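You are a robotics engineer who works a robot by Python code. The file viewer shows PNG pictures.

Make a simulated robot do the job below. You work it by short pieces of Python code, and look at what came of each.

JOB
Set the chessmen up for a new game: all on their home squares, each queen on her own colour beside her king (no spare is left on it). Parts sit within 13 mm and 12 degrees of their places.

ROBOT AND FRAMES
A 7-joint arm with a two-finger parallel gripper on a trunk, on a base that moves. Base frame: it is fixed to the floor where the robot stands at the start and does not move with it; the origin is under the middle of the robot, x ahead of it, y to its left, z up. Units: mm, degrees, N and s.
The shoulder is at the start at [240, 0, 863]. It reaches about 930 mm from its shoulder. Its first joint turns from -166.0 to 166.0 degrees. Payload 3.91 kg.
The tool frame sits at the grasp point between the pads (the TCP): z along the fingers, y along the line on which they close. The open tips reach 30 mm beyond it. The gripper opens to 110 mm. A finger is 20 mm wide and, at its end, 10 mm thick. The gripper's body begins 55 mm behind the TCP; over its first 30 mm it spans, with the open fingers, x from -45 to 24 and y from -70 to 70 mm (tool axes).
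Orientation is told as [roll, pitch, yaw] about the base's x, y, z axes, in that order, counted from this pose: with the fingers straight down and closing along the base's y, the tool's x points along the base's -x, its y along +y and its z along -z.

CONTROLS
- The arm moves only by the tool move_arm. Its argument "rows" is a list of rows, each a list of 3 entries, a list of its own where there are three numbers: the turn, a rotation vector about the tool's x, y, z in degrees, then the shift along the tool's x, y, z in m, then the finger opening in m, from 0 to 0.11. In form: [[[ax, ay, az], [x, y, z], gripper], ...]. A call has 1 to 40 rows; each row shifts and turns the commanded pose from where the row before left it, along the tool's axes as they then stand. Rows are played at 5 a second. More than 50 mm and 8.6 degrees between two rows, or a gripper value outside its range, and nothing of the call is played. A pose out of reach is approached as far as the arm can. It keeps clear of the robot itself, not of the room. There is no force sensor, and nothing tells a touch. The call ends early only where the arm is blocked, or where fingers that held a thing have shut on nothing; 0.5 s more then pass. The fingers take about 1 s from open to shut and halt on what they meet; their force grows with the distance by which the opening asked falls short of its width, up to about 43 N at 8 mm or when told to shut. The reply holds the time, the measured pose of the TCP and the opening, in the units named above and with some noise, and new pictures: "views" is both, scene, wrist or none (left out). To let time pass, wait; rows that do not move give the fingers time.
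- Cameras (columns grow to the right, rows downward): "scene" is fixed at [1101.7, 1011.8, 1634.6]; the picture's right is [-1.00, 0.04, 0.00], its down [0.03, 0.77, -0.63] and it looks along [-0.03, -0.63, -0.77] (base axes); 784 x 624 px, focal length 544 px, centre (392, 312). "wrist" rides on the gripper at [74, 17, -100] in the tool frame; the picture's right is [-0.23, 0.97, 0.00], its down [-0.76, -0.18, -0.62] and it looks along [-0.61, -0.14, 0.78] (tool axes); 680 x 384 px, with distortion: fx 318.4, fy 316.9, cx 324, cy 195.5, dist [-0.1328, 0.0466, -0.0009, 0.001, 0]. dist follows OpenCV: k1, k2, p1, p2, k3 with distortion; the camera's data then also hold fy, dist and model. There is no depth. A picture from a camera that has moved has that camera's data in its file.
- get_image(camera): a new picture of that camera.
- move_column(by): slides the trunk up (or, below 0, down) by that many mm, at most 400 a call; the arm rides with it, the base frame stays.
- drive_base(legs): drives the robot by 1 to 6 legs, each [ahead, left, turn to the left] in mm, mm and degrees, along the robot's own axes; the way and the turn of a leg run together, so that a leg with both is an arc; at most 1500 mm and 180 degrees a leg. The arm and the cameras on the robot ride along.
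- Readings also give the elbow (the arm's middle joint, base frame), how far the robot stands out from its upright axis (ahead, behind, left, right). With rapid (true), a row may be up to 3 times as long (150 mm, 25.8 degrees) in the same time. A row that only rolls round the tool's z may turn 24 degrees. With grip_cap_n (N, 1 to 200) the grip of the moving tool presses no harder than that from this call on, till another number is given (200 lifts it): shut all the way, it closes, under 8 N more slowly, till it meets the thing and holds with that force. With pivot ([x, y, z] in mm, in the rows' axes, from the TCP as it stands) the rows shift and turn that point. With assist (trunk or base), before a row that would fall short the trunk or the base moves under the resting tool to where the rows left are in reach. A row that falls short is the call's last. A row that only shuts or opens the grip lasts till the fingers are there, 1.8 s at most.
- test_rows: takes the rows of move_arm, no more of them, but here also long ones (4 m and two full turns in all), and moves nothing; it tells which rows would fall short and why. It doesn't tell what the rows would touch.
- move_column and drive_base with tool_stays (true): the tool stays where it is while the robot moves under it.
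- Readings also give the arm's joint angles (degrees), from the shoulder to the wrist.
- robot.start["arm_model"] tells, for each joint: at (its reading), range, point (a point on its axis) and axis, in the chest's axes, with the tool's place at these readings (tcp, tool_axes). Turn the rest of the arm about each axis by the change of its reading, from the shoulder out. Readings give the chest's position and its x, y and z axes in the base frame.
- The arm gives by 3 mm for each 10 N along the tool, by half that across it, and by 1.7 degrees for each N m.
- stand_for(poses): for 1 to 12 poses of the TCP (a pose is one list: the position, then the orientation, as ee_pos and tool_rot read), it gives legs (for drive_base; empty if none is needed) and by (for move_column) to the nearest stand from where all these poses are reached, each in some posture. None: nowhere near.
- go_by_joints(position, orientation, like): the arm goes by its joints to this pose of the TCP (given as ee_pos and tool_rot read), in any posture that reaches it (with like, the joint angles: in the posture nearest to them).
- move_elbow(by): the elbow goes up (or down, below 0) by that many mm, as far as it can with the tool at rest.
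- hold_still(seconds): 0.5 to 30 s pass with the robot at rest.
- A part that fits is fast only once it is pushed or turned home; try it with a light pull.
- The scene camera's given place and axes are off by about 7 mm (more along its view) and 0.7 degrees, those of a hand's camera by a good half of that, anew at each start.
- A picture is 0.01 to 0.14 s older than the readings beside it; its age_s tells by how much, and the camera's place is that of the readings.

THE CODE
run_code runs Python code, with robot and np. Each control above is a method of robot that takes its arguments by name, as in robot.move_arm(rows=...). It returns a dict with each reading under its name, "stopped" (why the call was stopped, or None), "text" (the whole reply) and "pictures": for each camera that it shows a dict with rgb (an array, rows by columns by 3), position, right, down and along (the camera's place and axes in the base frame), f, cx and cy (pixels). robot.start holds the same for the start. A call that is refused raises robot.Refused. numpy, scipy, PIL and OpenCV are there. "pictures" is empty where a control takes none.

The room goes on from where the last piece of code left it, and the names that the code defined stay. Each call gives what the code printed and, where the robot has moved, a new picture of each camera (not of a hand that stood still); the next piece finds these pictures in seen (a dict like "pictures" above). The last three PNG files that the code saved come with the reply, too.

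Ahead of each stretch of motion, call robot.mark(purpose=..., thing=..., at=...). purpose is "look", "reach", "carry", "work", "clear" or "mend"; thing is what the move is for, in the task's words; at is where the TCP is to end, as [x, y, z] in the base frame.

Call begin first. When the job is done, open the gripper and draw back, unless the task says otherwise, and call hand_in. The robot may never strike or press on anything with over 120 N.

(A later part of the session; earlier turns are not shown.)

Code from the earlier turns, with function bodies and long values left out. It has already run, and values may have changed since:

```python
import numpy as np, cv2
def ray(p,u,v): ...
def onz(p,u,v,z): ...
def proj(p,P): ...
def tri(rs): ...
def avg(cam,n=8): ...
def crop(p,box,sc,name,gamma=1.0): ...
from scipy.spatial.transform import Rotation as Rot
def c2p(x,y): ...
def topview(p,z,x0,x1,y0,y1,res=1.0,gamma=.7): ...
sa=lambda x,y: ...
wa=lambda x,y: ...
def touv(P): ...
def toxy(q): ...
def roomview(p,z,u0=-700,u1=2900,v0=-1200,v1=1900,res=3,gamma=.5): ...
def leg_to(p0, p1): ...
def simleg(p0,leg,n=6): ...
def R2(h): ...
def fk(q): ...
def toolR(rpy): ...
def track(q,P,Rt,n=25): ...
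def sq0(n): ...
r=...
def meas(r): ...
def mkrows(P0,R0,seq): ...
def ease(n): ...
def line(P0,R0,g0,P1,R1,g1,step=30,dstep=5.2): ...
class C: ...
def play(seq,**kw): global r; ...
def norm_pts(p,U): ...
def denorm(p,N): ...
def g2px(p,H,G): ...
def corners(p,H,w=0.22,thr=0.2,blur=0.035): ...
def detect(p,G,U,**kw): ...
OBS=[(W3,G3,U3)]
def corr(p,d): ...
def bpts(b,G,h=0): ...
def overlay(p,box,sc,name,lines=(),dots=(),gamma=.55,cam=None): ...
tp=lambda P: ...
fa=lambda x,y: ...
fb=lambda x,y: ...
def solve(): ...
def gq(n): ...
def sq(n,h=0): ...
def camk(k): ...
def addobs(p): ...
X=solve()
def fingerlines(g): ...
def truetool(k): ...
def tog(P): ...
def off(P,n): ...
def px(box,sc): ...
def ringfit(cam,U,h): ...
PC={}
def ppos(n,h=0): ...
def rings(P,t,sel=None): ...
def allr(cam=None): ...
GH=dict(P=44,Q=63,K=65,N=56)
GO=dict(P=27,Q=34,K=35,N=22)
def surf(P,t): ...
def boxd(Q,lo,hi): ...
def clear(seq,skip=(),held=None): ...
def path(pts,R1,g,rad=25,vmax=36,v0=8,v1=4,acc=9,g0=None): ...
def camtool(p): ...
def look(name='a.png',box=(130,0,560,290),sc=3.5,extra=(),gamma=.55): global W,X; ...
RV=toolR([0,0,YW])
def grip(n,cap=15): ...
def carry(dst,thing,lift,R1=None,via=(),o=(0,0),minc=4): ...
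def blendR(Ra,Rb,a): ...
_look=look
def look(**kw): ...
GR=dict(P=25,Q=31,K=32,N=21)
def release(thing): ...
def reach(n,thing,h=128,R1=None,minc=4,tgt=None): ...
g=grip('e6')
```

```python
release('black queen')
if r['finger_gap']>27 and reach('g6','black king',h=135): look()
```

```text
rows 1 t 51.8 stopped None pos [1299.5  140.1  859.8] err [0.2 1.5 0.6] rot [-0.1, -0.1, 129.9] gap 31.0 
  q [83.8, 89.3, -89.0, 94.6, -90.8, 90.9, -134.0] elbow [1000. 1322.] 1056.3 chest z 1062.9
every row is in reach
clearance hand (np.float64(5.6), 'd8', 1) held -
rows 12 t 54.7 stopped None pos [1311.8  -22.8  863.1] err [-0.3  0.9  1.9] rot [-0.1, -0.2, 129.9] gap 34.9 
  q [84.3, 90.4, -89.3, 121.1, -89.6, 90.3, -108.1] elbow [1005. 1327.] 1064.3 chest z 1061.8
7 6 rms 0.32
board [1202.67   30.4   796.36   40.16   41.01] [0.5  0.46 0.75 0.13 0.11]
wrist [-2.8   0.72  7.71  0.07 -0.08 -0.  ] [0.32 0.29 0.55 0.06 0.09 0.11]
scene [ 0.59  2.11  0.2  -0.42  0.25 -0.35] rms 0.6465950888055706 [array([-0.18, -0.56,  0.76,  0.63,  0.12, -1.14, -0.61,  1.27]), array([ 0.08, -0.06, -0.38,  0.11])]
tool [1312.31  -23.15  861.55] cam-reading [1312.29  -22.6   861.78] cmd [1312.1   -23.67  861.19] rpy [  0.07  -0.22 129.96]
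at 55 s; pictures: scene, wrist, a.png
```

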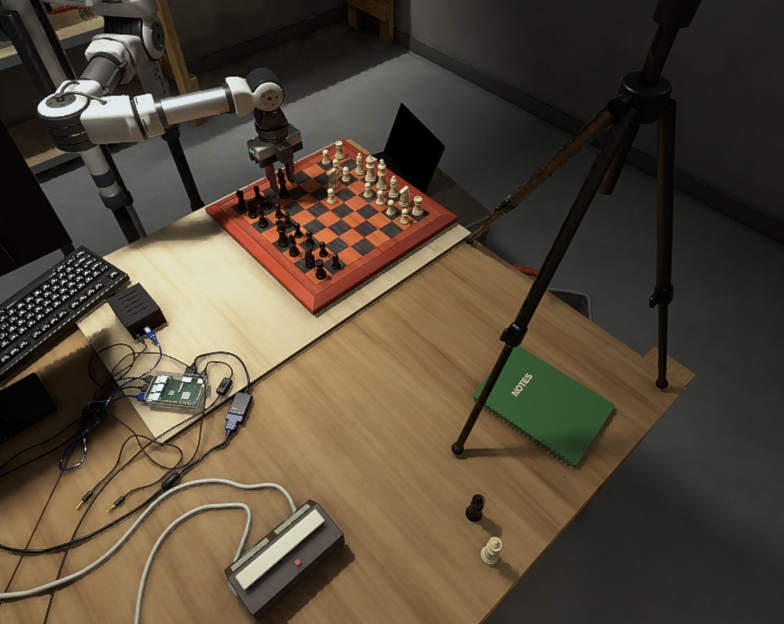

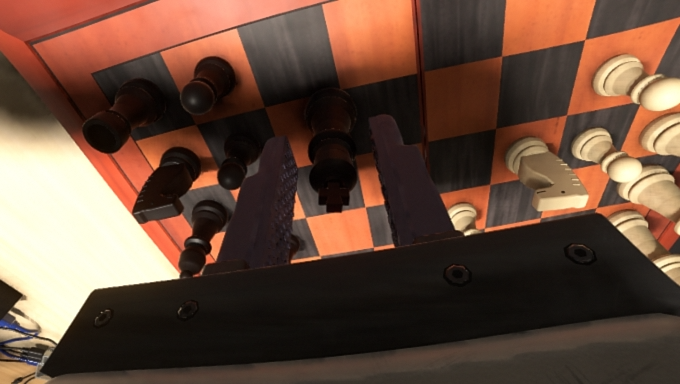

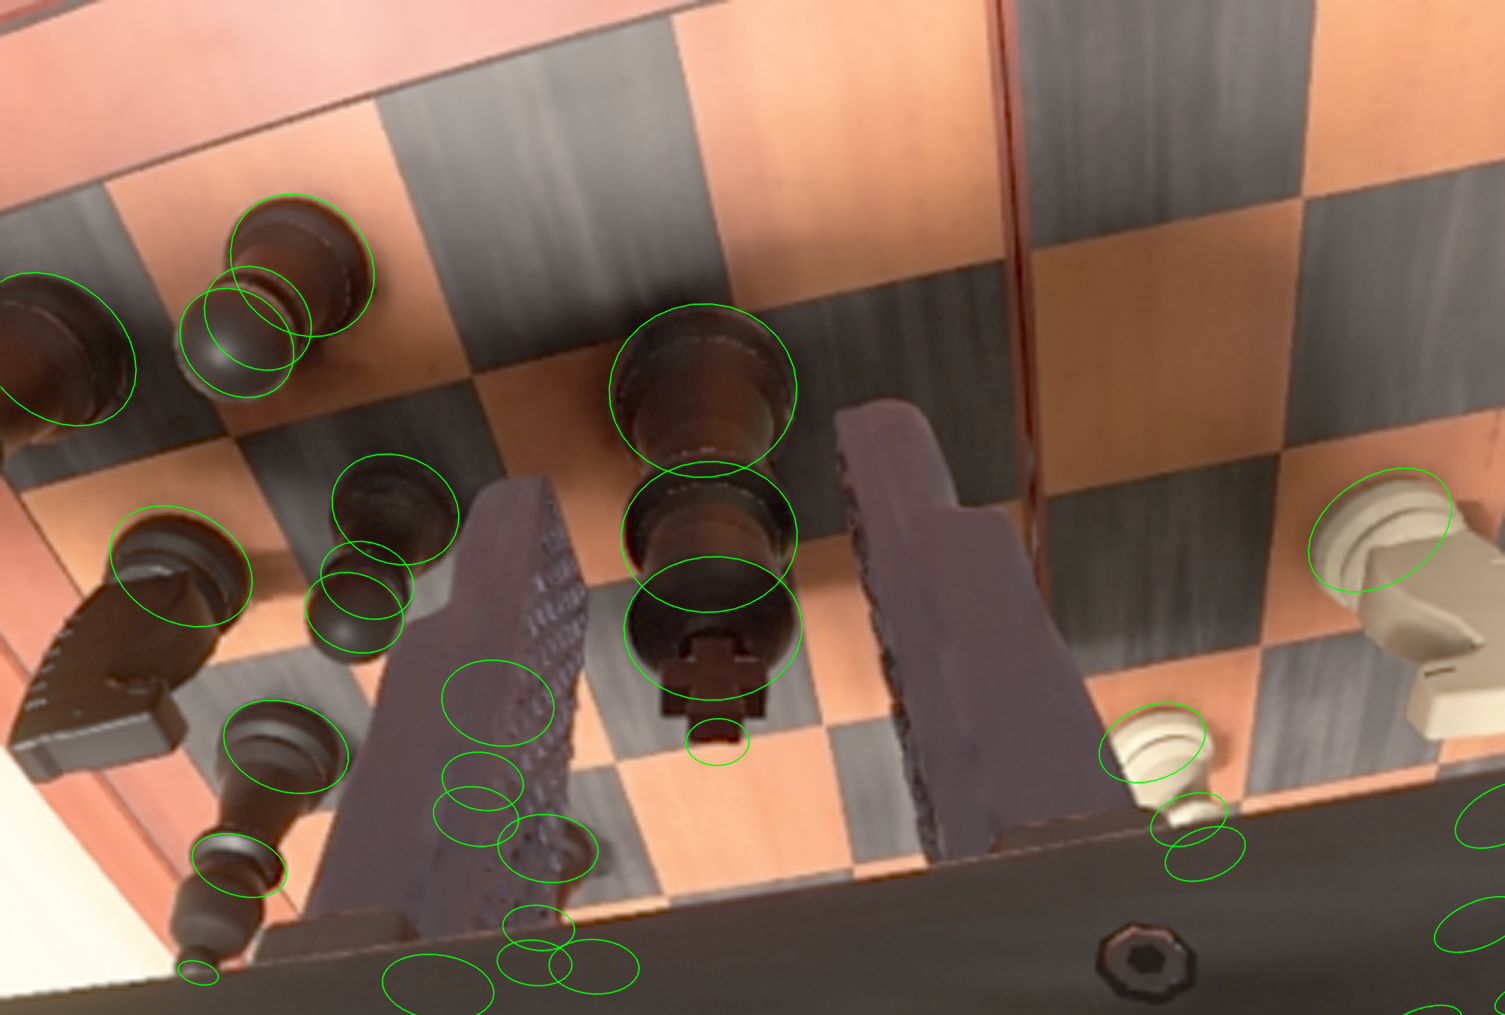

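```python
WK=W;kK=len(OBS)-1
g=grip('g6')
if 16<g<24:
    if carry('e8','black king',70): look()
```

```text
rows 1 t 56.7 stopped None pos [1311.8  -22.7  862.7] err [-0.4  0.8  1.4] rot [0.0, -0.2, 130.3] gap 18.5 
  q [84.3, 90.4, -89.4, 121.1, -89.7, 90.2, -108.5] elbow [1005. 1327.] 1064.3 chest z 1061.8
held rel [ 0.11  0.   64.97]
clearance hand (np.float64(13.9), 'e7', 13) held (np.float64(12.6), 'f8', 13)
rows 13 t 59.9 stopped None pos [1325.3  108.3  863.1] err [-0.2  0.9  2. ] rot [0.1, -0.1, 130.3] gap 18.5 
  q [88.5, 87.9, -88.6, 103.9, -91.7, 91.7, -129.9] elbow [1021. 1345.] 1054.9 chest z 1068.7
10 9 rms 0.15
board [1202.57   30.51  796.36   40.19   41.03] [0.49 0.44 0.73 0.13 0.1 ]
wrist [-2.86  0.68  7.71  0.06 -0.06 -0.02] [0.31 0.28 0.55 0.06 0.09 0.1 ]
scene [ 1.1   2.23 -0.36 -0.42  0.24 -0.37] rms 0.6313805194825359 [array([-0.19, -0.62,  0.73,  0.58,  0.15, -1.09, -0.62,  1.32]), array([ 0.09, -0.07, -0.37,  0.12])]
tool [1325.63  107.72  861.48] cam-reading [1325.24  108.56  861.78] cmd [1325.52  107.4   861.13] rpy [  0.11  -0.08 130.29]
at 60 s; pictures: scene, wrist, a.png
```

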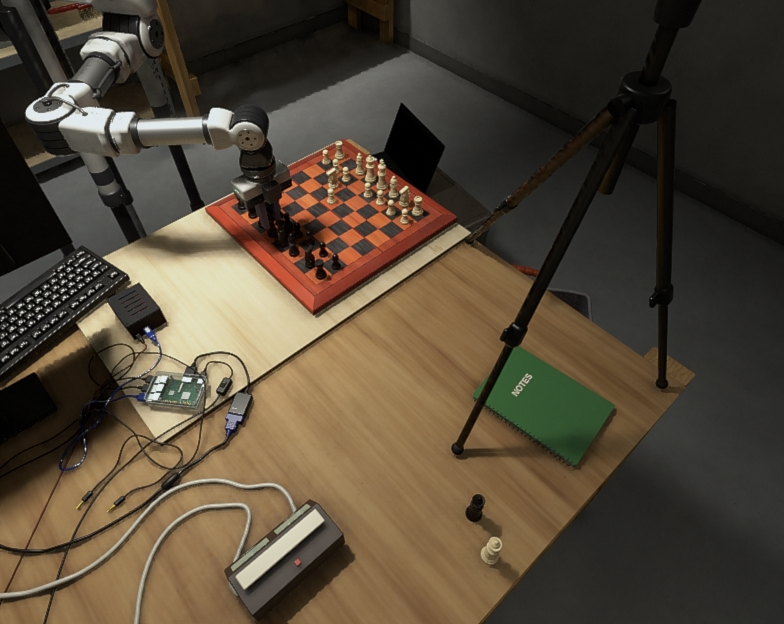

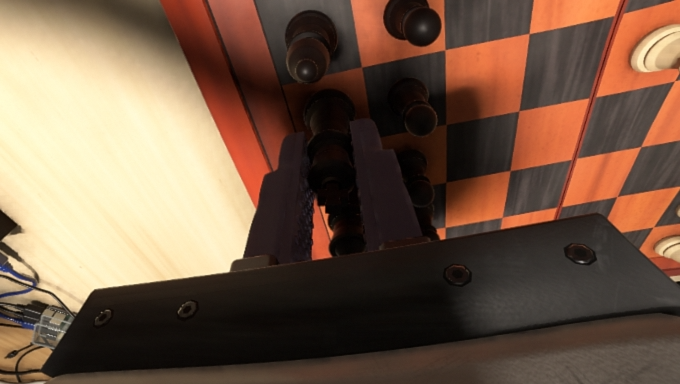

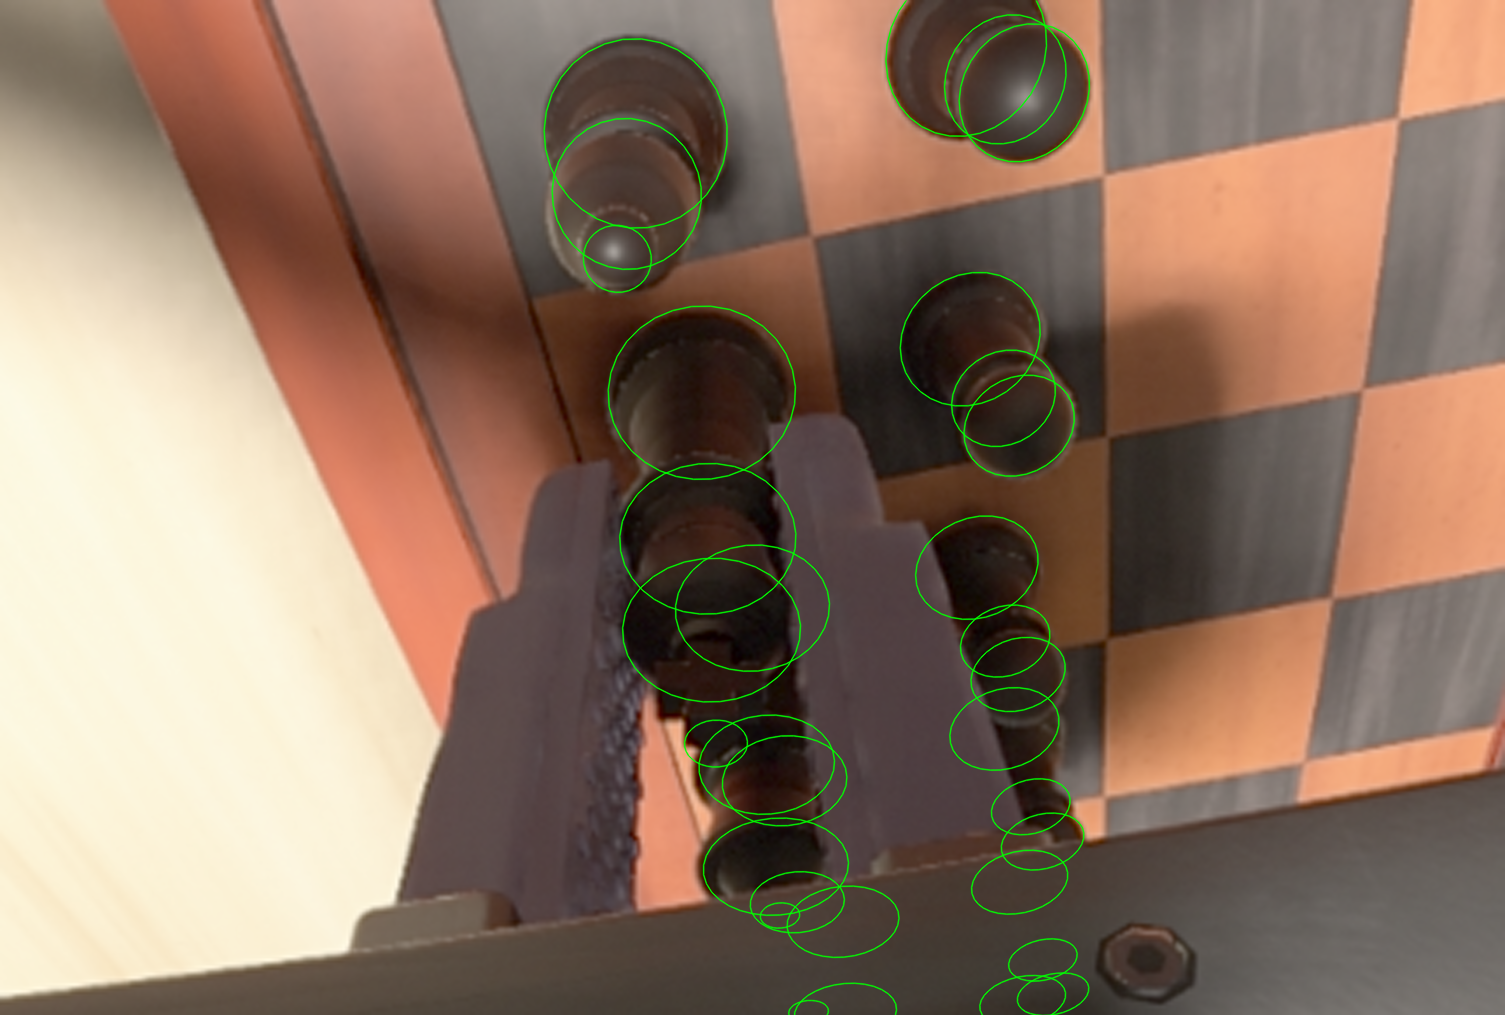

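```python
release('black king')
if r['finger_gap']>27 and reach('e1','white queen',h=138): look()
```

```text
rows 1 t 60.6 stopped None pos [1325.3  108.3  863.1] err [-0.3  0.8  1.8] rot [0.1, -0.2, 130.3] gap 31.8 
  q [88.5, 87.9, -88.6, 103.9, -91.7, 91.7, -129.9] elbow [1021. 1345.] 1054.9 chest z 1068.7
every row is in reach
clearance hand (np.float64(5.3), 'e8', 1) held -
rows 16 t 64.2 stopped None pos [1105.8  -78.3  859.5] err [-1.   0.3  0.1] rot [0.2, -0.1, 130.2] gap 34.5 
  q [50.0, 89.5, -90.1, 87.7, -90.6, 89.8, -107.5] elbow [ 906. 1132.] 1068.0 chest z 1069.2
10 10 rms 0.07
board [1202.54   30.57  796.37   40.17   41.03] [0.42 0.41 0.66 0.11 0.08]
wrist [-2.79  0.65  7.7   0.04 -0.08 -0.01] [0.29 0.28 0.55 0.05 0.07 0.09]
scene [ 0.81  2.3  -0.41 -0.42  0.25 -0.35] rms 0.6154466752703001 [array([-0.18, -0.59,  0.75,  0.59,  0.14, -1.11, -0.61,  1.3 ]), array([ 0.06, -0.07, -0.41,  0.11])]
tool [1106.42  -78.42  858.9 ] cam-reading [1106.28  -78.3   859.09] cmd [1106.76  -78.6   859.36] rpy [  0.03   0.07 130.23]
at 64 s; pictures: scene, wrist, a.png
```

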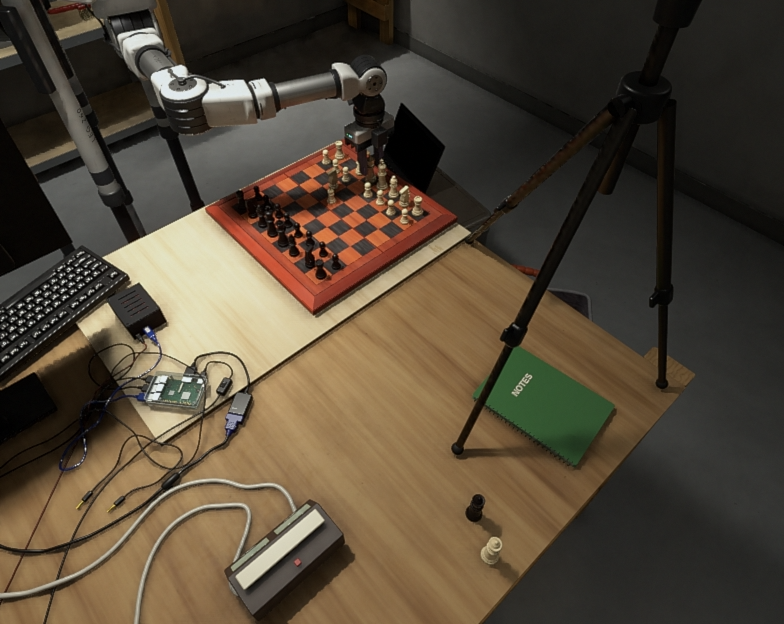

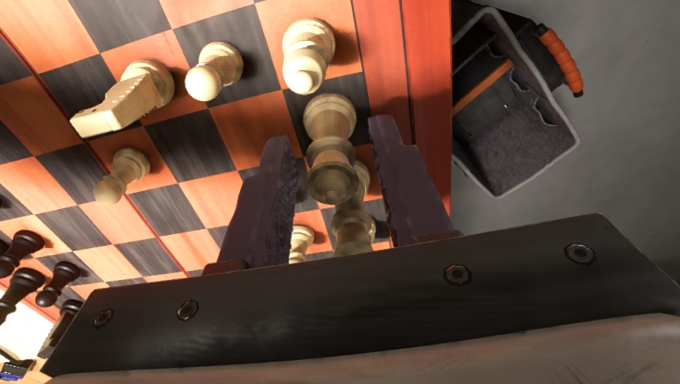

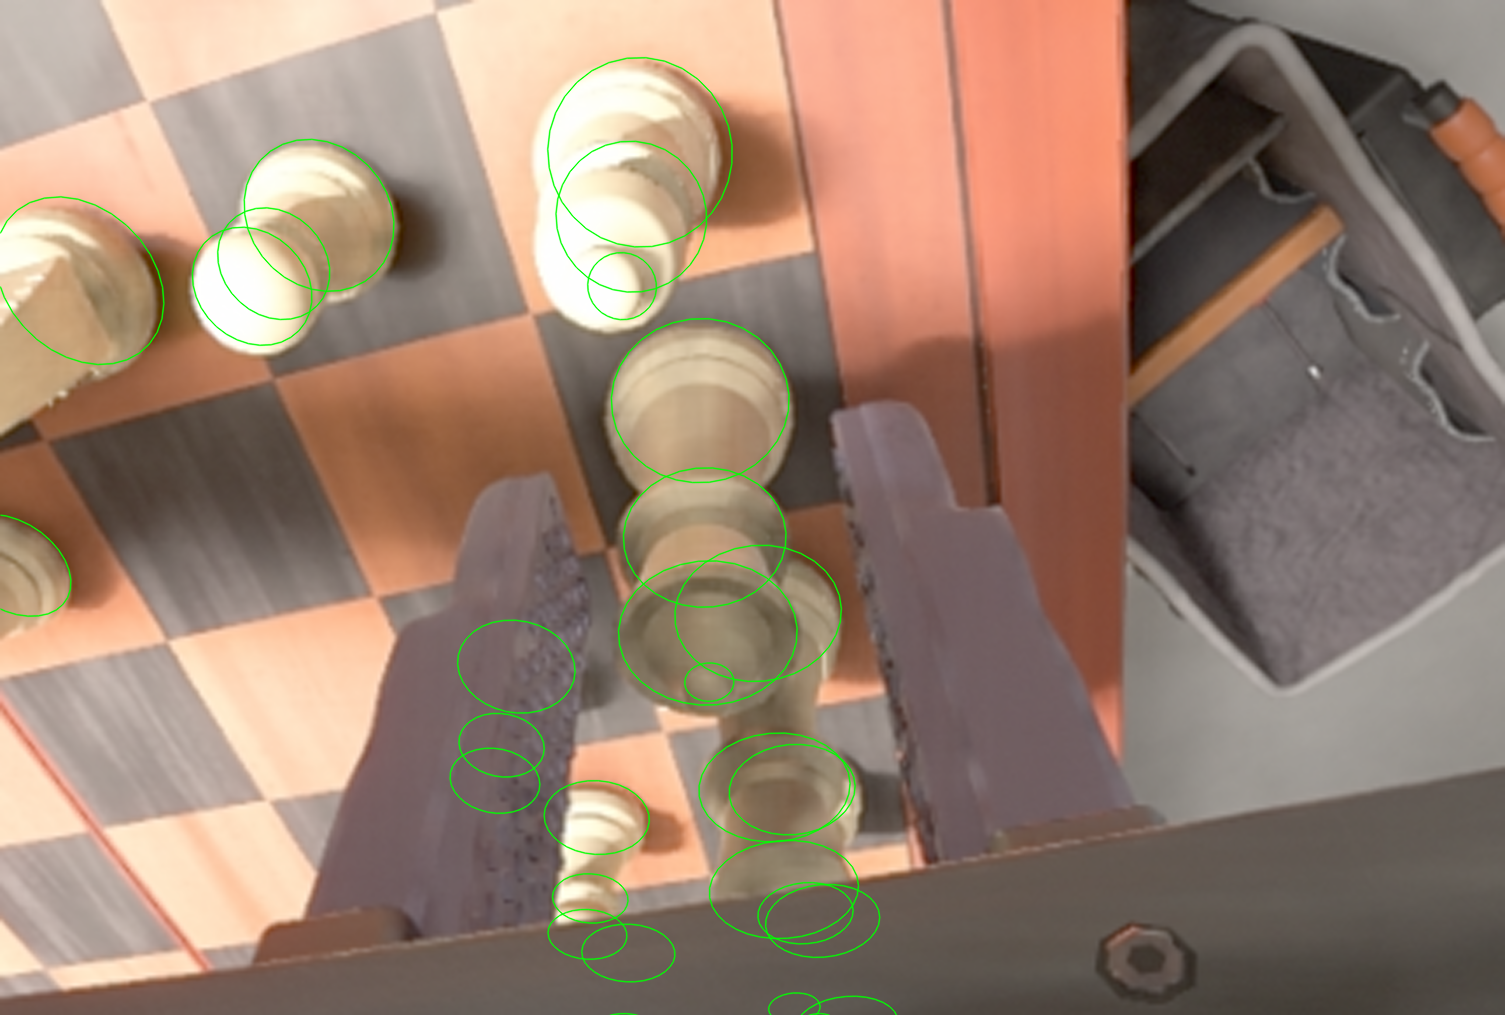

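```python
WQ=W;kQ=len(OBS)-1
PC['f1'][1]=np.array([-3.,1.7]);PC['e1'][1]=np.array([0.3,0.2])
g=grip('e1')
if 15<g<23:
    if carry('e3','white queen',22,o=(0,-7)): look()
```

```text
rows 1 t 66.0 stopped None pos [1105.8  -78.3  859.5] err [-0.8  0.2  0.3] rot [0.2, -0.1, 130.2] gap 19.3 
  q [50.0, 89.5, -90.1, 87.7, -90.6, 89.8, -107.5] elbow [ 906. 1134.] 1066.4 chest z 1069.2
held rel [-0.71  0.   62.8 ]
clearance hand (np.float64(16.9), 'f3', 6) held (np.float64(11.4), 'f1', 1)
rows 8 t 68.1 stopped None pos [1163.4  -29.2  860.2] err [-0.5  0.7  1.2] rot [0.1, -0.1, 130.2] gap 19.2 
  q [61.0, 89.7, -89.5, 95.5, -90.4, 90.4, -110.7] elbow [ 926. 1201.] 1061.9 chest z 1064.2
13 13 rms 0.13
board [1202.55   30.58  796.39   40.17   41.02] [0.4  0.4  0.65 0.1  0.08]
wrist [-2.76  0.65  7.7   0.05 -0.09 -0.02] [0.29 0.27 0.55 0.05 0.07 0.08]
scene [ 0.81  2.27 -0.3  -0.42  0.25 -0.35] rms 0.6070069682249847 [array([-0.18, -0.59,  0.76,  0.59,  0.14, -1.11, -0.61,  1.3 ]), array([ 0.06, -0.07, -0.4 ,  0.11])]
tool [1163.95  -30.06  859.64] cam-reading [1163.92  -29.99  859.75] cmd [1163.85  -29.85  858.97] rpy [  0.08  -0.05 130.25]
at 68 s; pictures: scene, wrist, a.png
```

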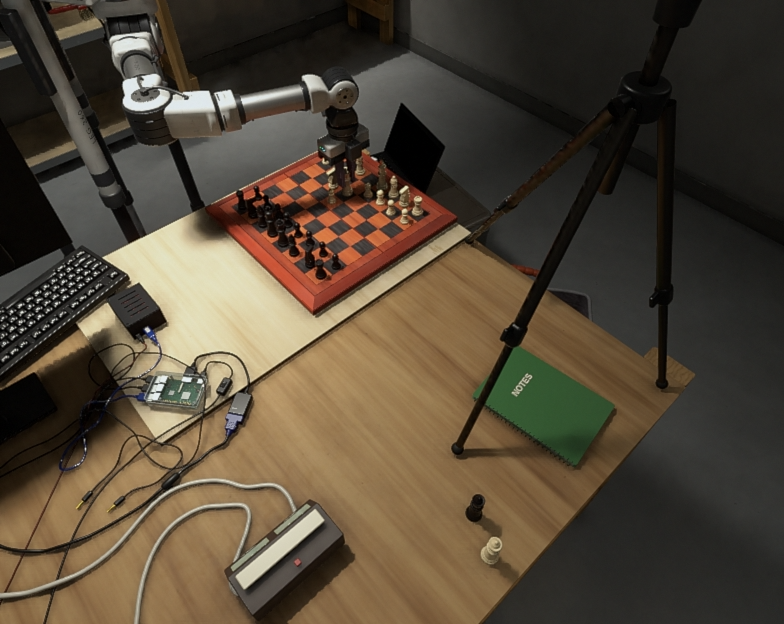

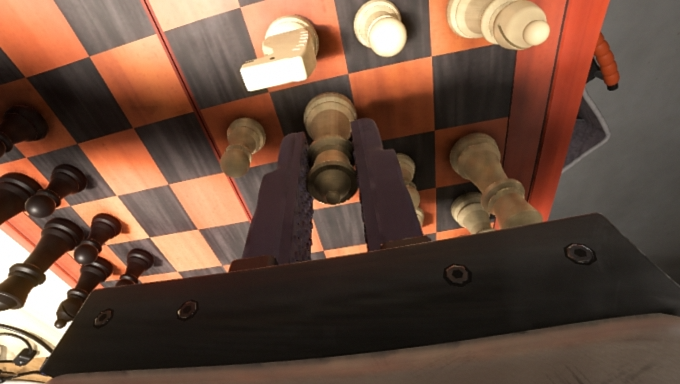

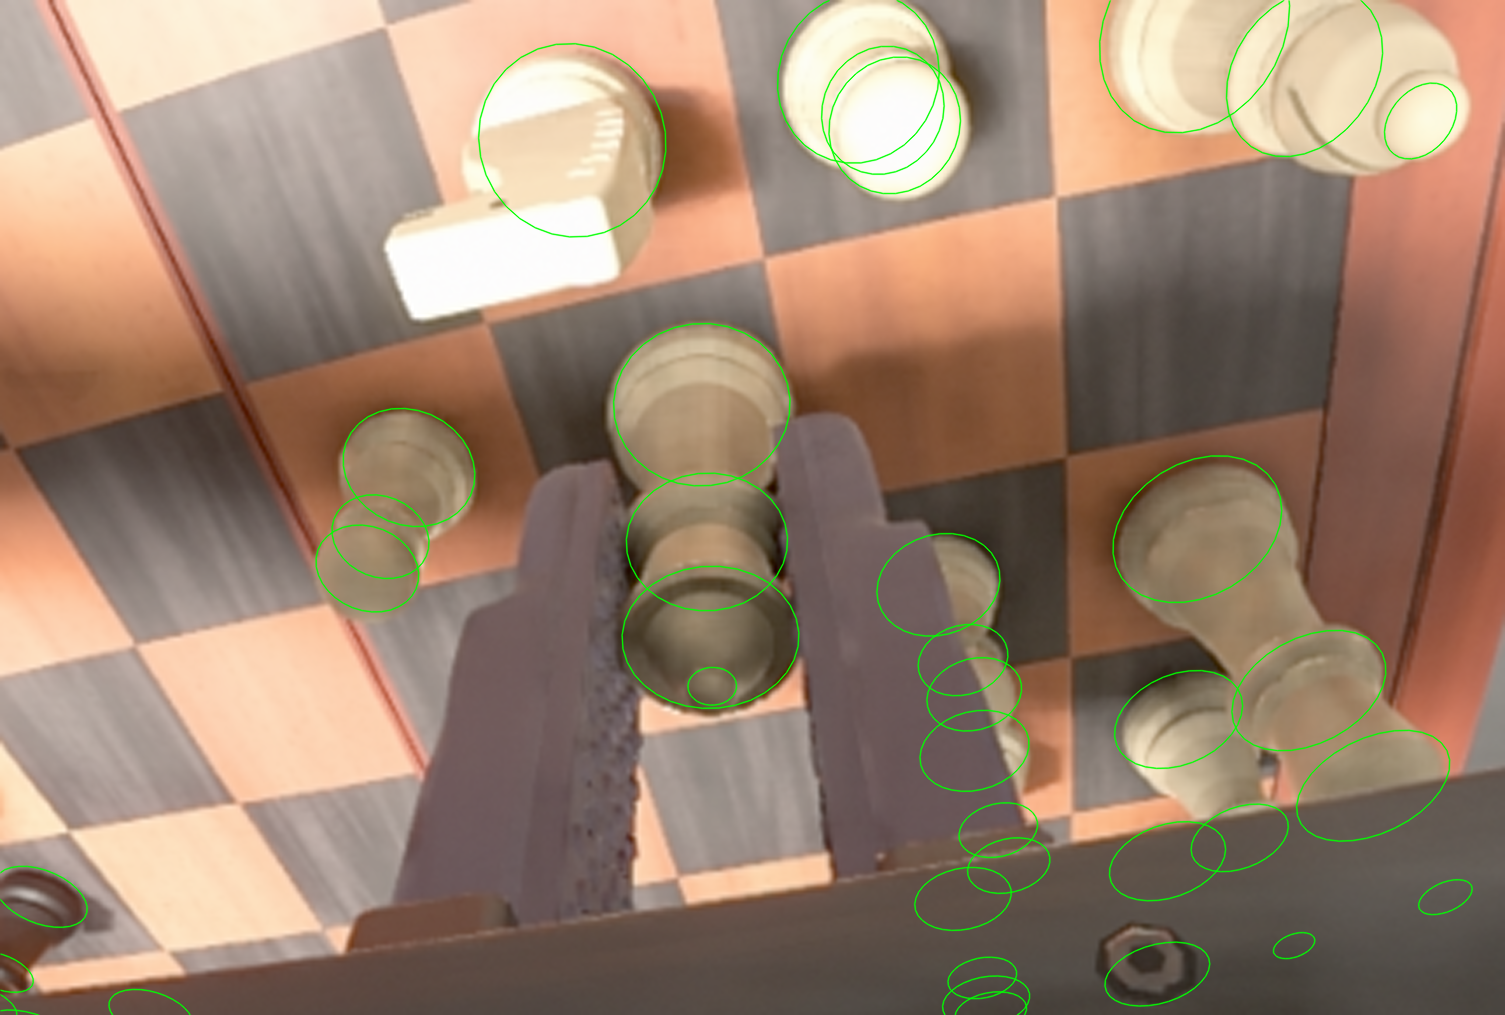

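```python
WN=W;kN=len(OBS)-1
PC['d1'][1]=np.array([0.8,-1.2]);PC['e3'][1]=np.array([-0.2,-6.7])
release('white queen')
if r['finger_gap']>27 and reach('d1','white king',h=135): look()
```

```text
rows 1 t 68.9 stopped None pos [1163.5  -29.1  860.1] err [-0.4  0.8  0.9] rot [0.1, -0.1, 130.2] gap 31.0 
  q [61.0, 89.7, -89.5, 95.5, -90.4, 90.4, -110.7] elbow [ 926. 1201.] 1061.9 chest z 1064.2
every row is in reach
clearance hand (np.float64(5.3), 'e3', 1) held -
rows 10 t 71.3 stopped None pos [1079.1  -45.9  862.4] err [-0.1  1.9  1. ] rot [0.2, -0.2, 130.2] gap 35.4 
  q [46.8, 90.5, -90.1, 77.6, -89.6, 89.8, -114.4] elbow [ 903. 1113.] 1063.1 chest z 1064.2
13 13 rms 0.09
board [1202.6    30.58  796.36   40.16   41.02] [0.37 0.39 0.63 0.09 0.07]
wrist [-2.81  0.66  7.7   0.05 -0.08 -0.02] [0.28 0.27 0.55 0.04 0.06 0.08]
scene [ 0.64  2.26 -0.13 -0.42  0.25 -0.35] rms 0.6072881121971898 [array([-0.18, -0.6 ,  0.76,  0.59,  0.14, -1.1 , -0.62,  1.31]), array([ 0.06, -0.09, -0.4 ,  0.08])]
tool [1079.01  -47.63  861.69] cam-reading [1079.35  -47.49  861.04] cmd [1079.2   -47.75  861.39] rpy [  0.12  -0.08 130.26]
at 71 s; pictures: scene, wrist, a.png
```

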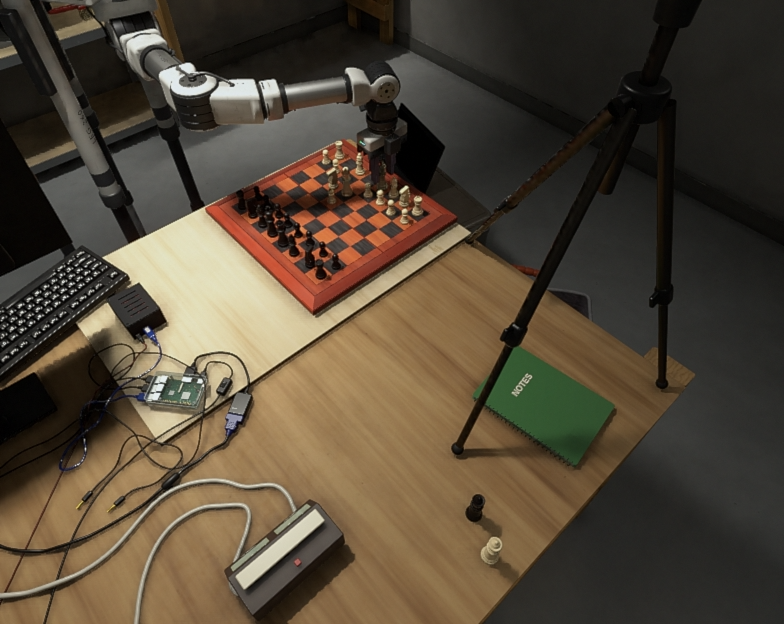

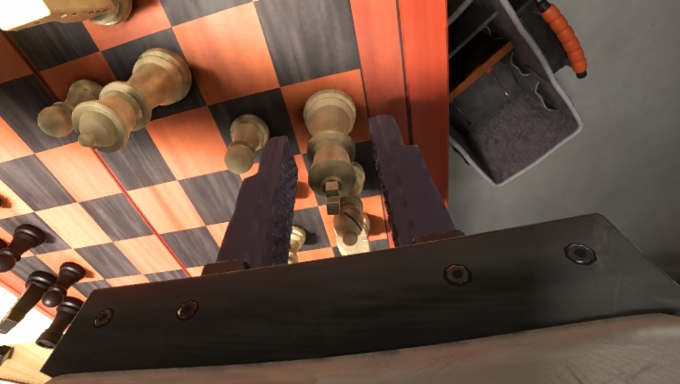

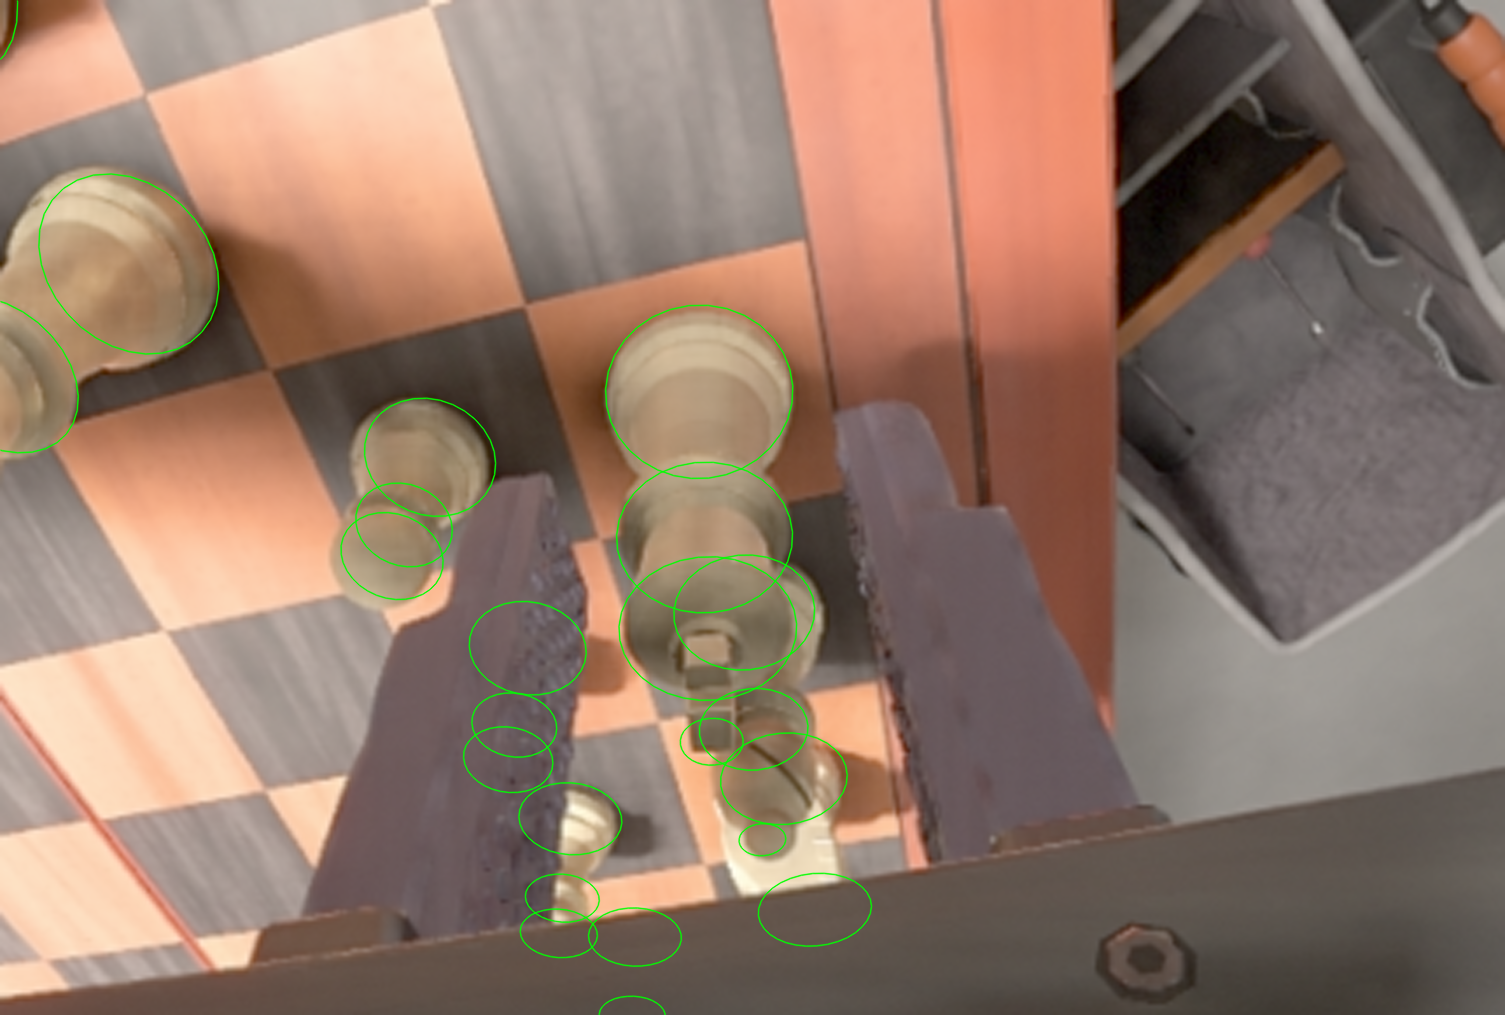

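```python
g=grip('d1')
if 16<g<24:
    if carry('e1','white king',20): look()
```

```text
rows 1 t 73.1 stopped None pos [1078.9  -45.8  862.3] err [-0.2  1.9  0.8] rot [0.2, -0.2, 130.2] gap 18.4 
  q [46.8, 90.5, -90.1, 77.6, -89.7, 89.8, -114.4] elbow [ 903. 1113.] 1063.1 chest z 1064.2
held rel [ 0.12  0.   65.15]
clearance hand (np.float64(17.7), 'd2', 1) held (np.float64(11.6), 'f1', 6)
rows 6 t 74.7 stopped None pos [1105.3  -77.3  862. ] err [-0.7  0.3  0.7] rot [0.2, -0.2, 130.2] gap 18.4 
  q [49.9, 90.6, -90.3, 87.4, -89.5, 89.6, -107.7] elbow [ 906. 1132.] 1068.1 chest z 1064.2
11 11 rms 0.11
board [1202.62   30.66  796.45   40.12   41.01] [0.36 0.38 0.61 0.09 0.07]
wrist [-2.79  0.65  7.69  0.05 -0.09  0.01] [0.28 0.27 0.55 0.04 0.06 0.07]
scene [ 0.09  2.26  0.11 -0.42  0.27 -0.32] rms 0.6036718083560251 [array([-0.16, -0.53,  0.79,  0.65,  0.11, -1.16, -0.61,  1.24]), array([ 0.02, -0.08, -0.45,  0.07])]
tool [1105.36  -77.58  861.46] cam-reading [1105.28  -76.77  861.67] cmd [1106.03  -77.59  861.31] rpy [  0.1   -0.06 130.24]
at 75 s; pictures: scene, wrist, a.png
```

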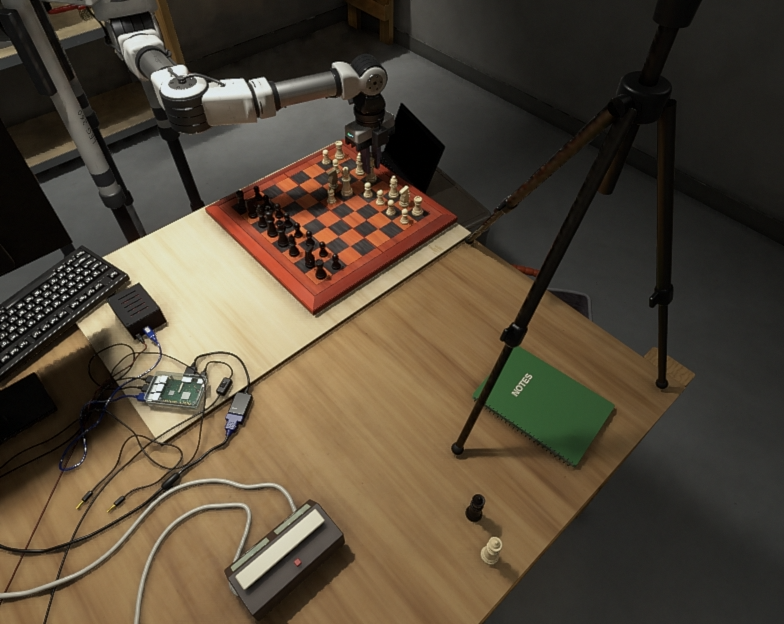

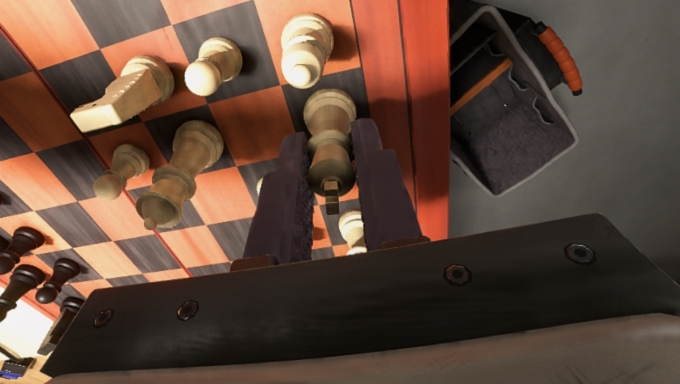

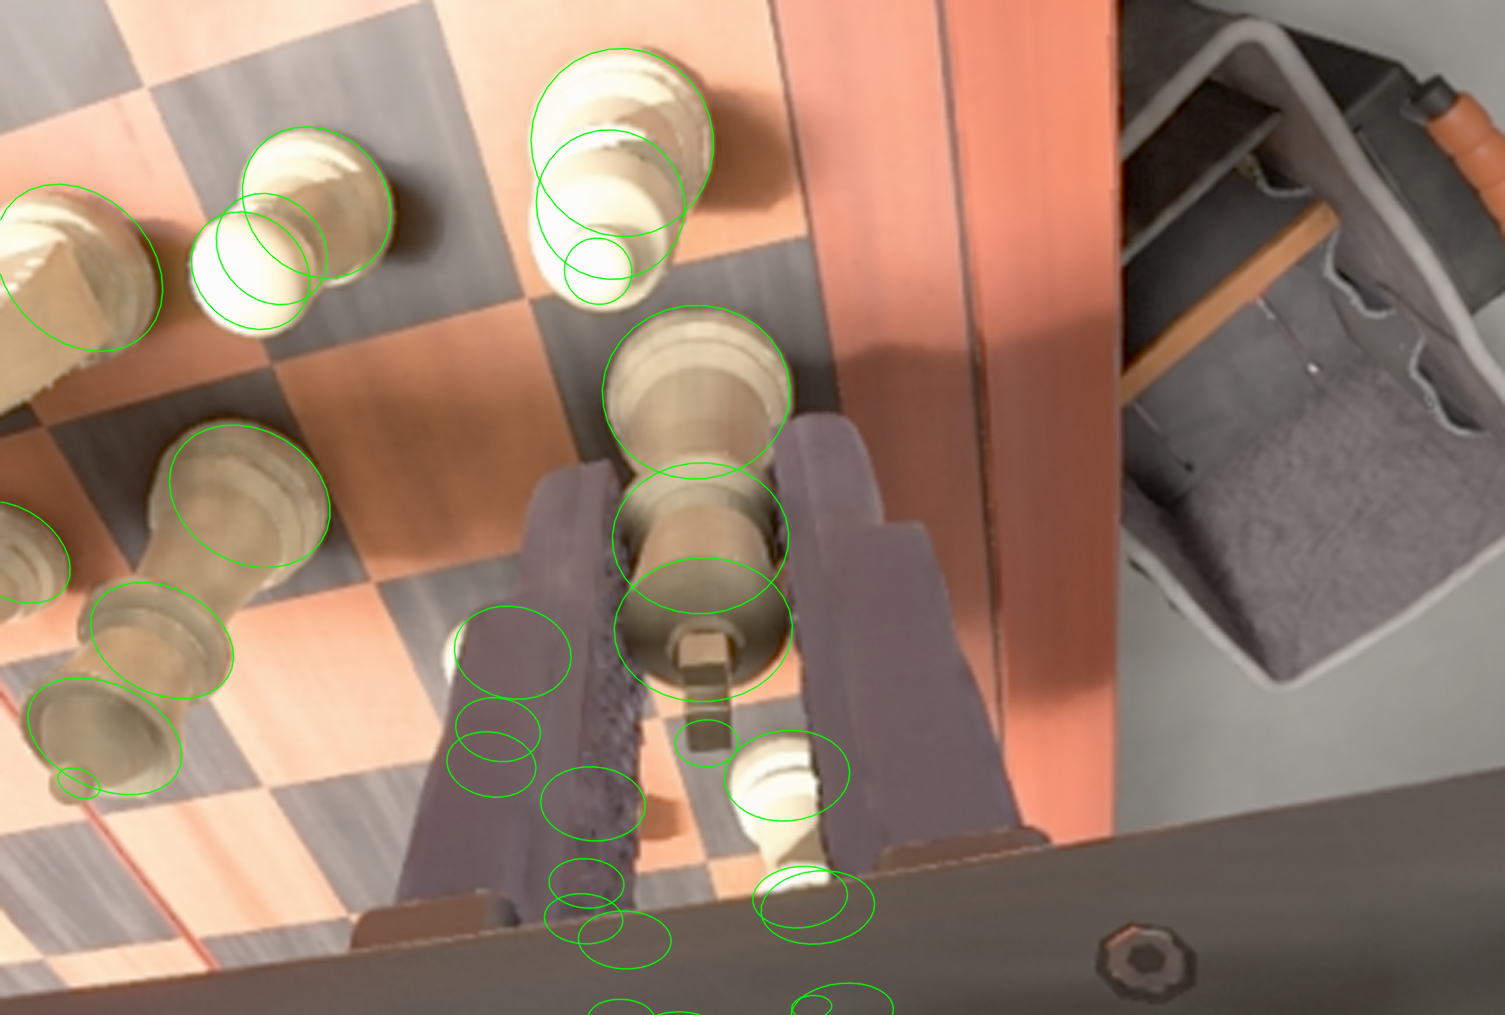

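```python
PC['e3'][1]=np.array([0.2,-6.6])
release('white king')
if r['finger_gap']>27 and reach('e3','white queen',h=138): look()
```

```text
rows 1 t 75.5 stopped None pos [1105.3  -77.3  862. ] err [-0.5  0.3  0.6] rot [0.2, -0.2, 130.2] gap 31.6 
  q [49.9, 90.6, -90.3, 87.4, -89.5, 89.6, -107.7] elbow [ 906. 1132.] 1068.1 chest z 1064.2
every row is in reach
clearance hand (np.float64(5.0), 'e1', 1) held -
rows 10 t 78.0 stopped None pos [1164.4  -28.9  859.9] err [0.5 0.2 0.5] rot [-0.2, 0.1, 130.1] gap 34.4 
  q [61.0, 89.9, -89.7, 95.4, -90.1, 90.4, -110.7] elbow [ 927. 1201.] 1063.1 chest z 1061.8
11 11 rms 0.14
board [1202.66   30.69  796.44   40.12   41.  ] [0.35 0.38 0.61 0.09 0.06]
wrist [-2.77  0.67  7.68  0.05 -0.1   0.01] [0.27 0.26 0.55 0.04 0.06 0.07]
scene [-0.03  2.24  0.3  -0.42  0.27 -0.31] rms 0.6018566886951533 [array([-0.15, -0.53,  0.8 ,  0.65,  0.11, -1.16, -0.62,  1.24]), array([ 0.03, -0.1 , -0.44,  0.04])]
tool [1164.58  -29.64  858.59] cam-reading [1164.86  -29.08  858.17] cmd [1163.88  -29.06  859.45] rpy [ -0.17   0.09 130.18]
at 78 s; pictures: scene, wrist, a.png
```

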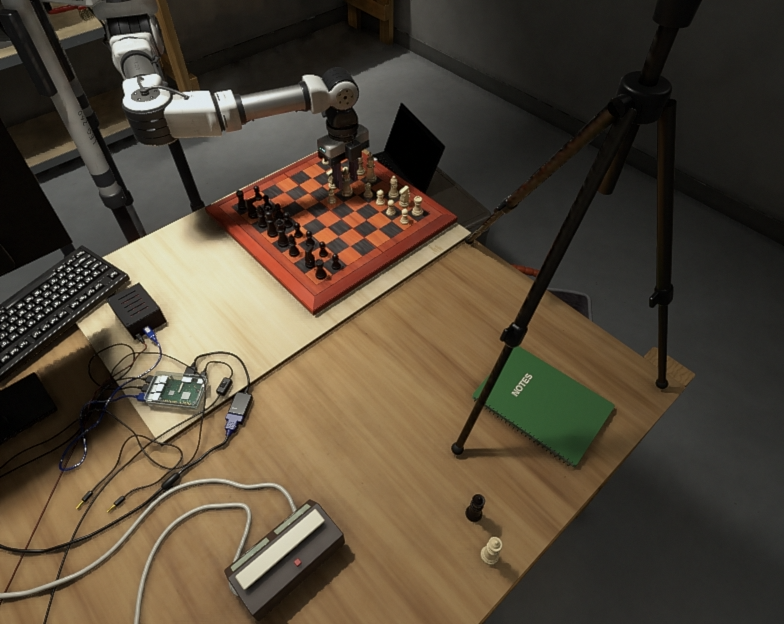

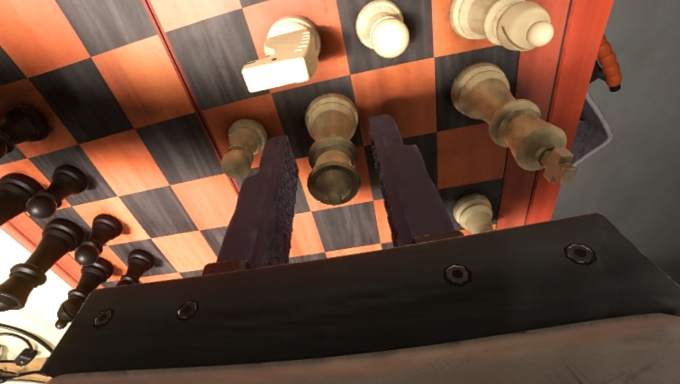

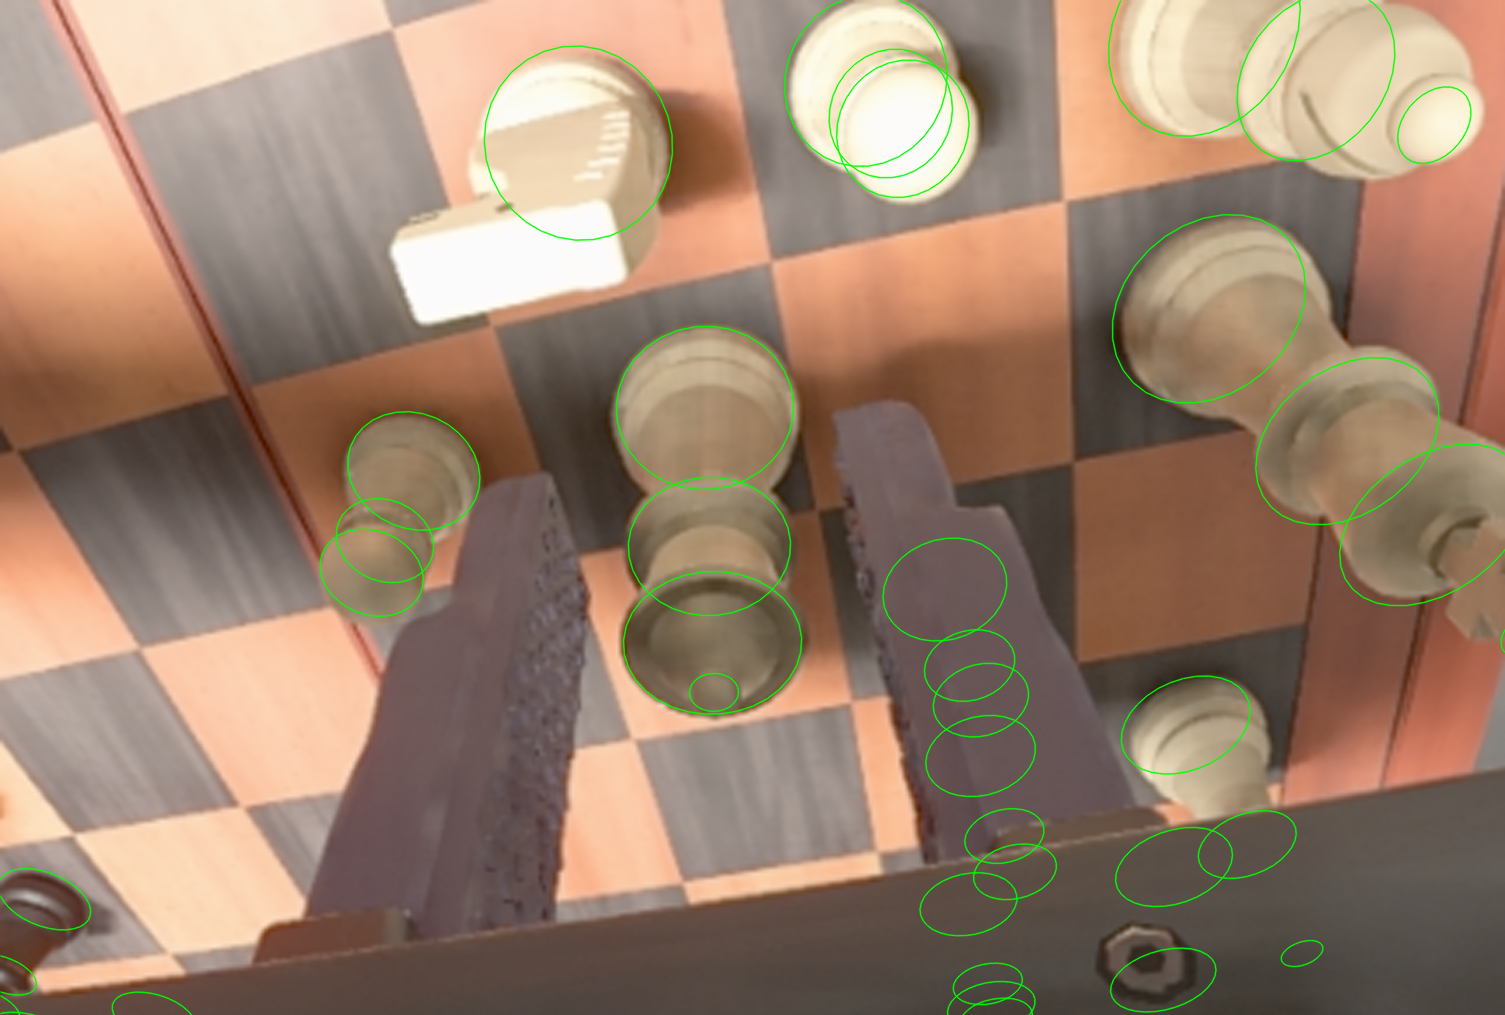

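```python
g=grip('e3')
if 15<g<23:
    if carry('d1','white queen',62,via=[(3.65,1.45)]): look()
```

```text
rows 1 t 79.8 stopped None pos [1164.3  -28.4  860.2] err [0.1 0.9 1.1] rot [-0.1, 0.1, 130.1] gap 19.2 
  q [61.0, 89.9, -89.7, 95.4, -90.0, 90.5, -110.8] elbow [ 927. 1201.] 1063.1 chest z 1061.8
held rel [-0.39  0.   62.66]
clearance hand (np.float64(15.0), 'd2', 11) held (np.float64(13.0), 'e1', 11)
rows 11 t 82.4 stopped None pos [1079.4  -47.1  860.7] err [-0.6 -0.7  1.8] rot [-0.1, 0.1, 130.1] gap 19.1 
  q [46.8, 90.5, -90.3, 77.4, -89.4, 89.9, -114.5] elbow [ 906. 1116.] 1064.8 chest z 1061.8
12 12 rms 0.08
board [1202.61   30.68  796.47   40.13   41.01] [0.34 0.38 0.6  0.08 0.06]
wrist [-2.81  0.69  7.7   0.06 -0.08  0.  ] [0.27 0.26 0.55 0.04 0.06 0.07]
scene [ 0.19  2.28 -0.05 -0.42  0.27 -0.32] rms 0.5932337935224669 [array([-0.17, -0.55,  0.78,  0.64,  0.12, -1.15, -0.61,  1.26]), array([ 0.03, -0.07, -0.44,  0.09])]
tool [1079.43  -46.54  859.64] cam-reading [1079.06  -46.97  860.77] cmd [1079.97  -46.39  858.91] rpy [ -0.15   0.18 130.19]
at 82 s; pictures: scene, wrist, a.png
```

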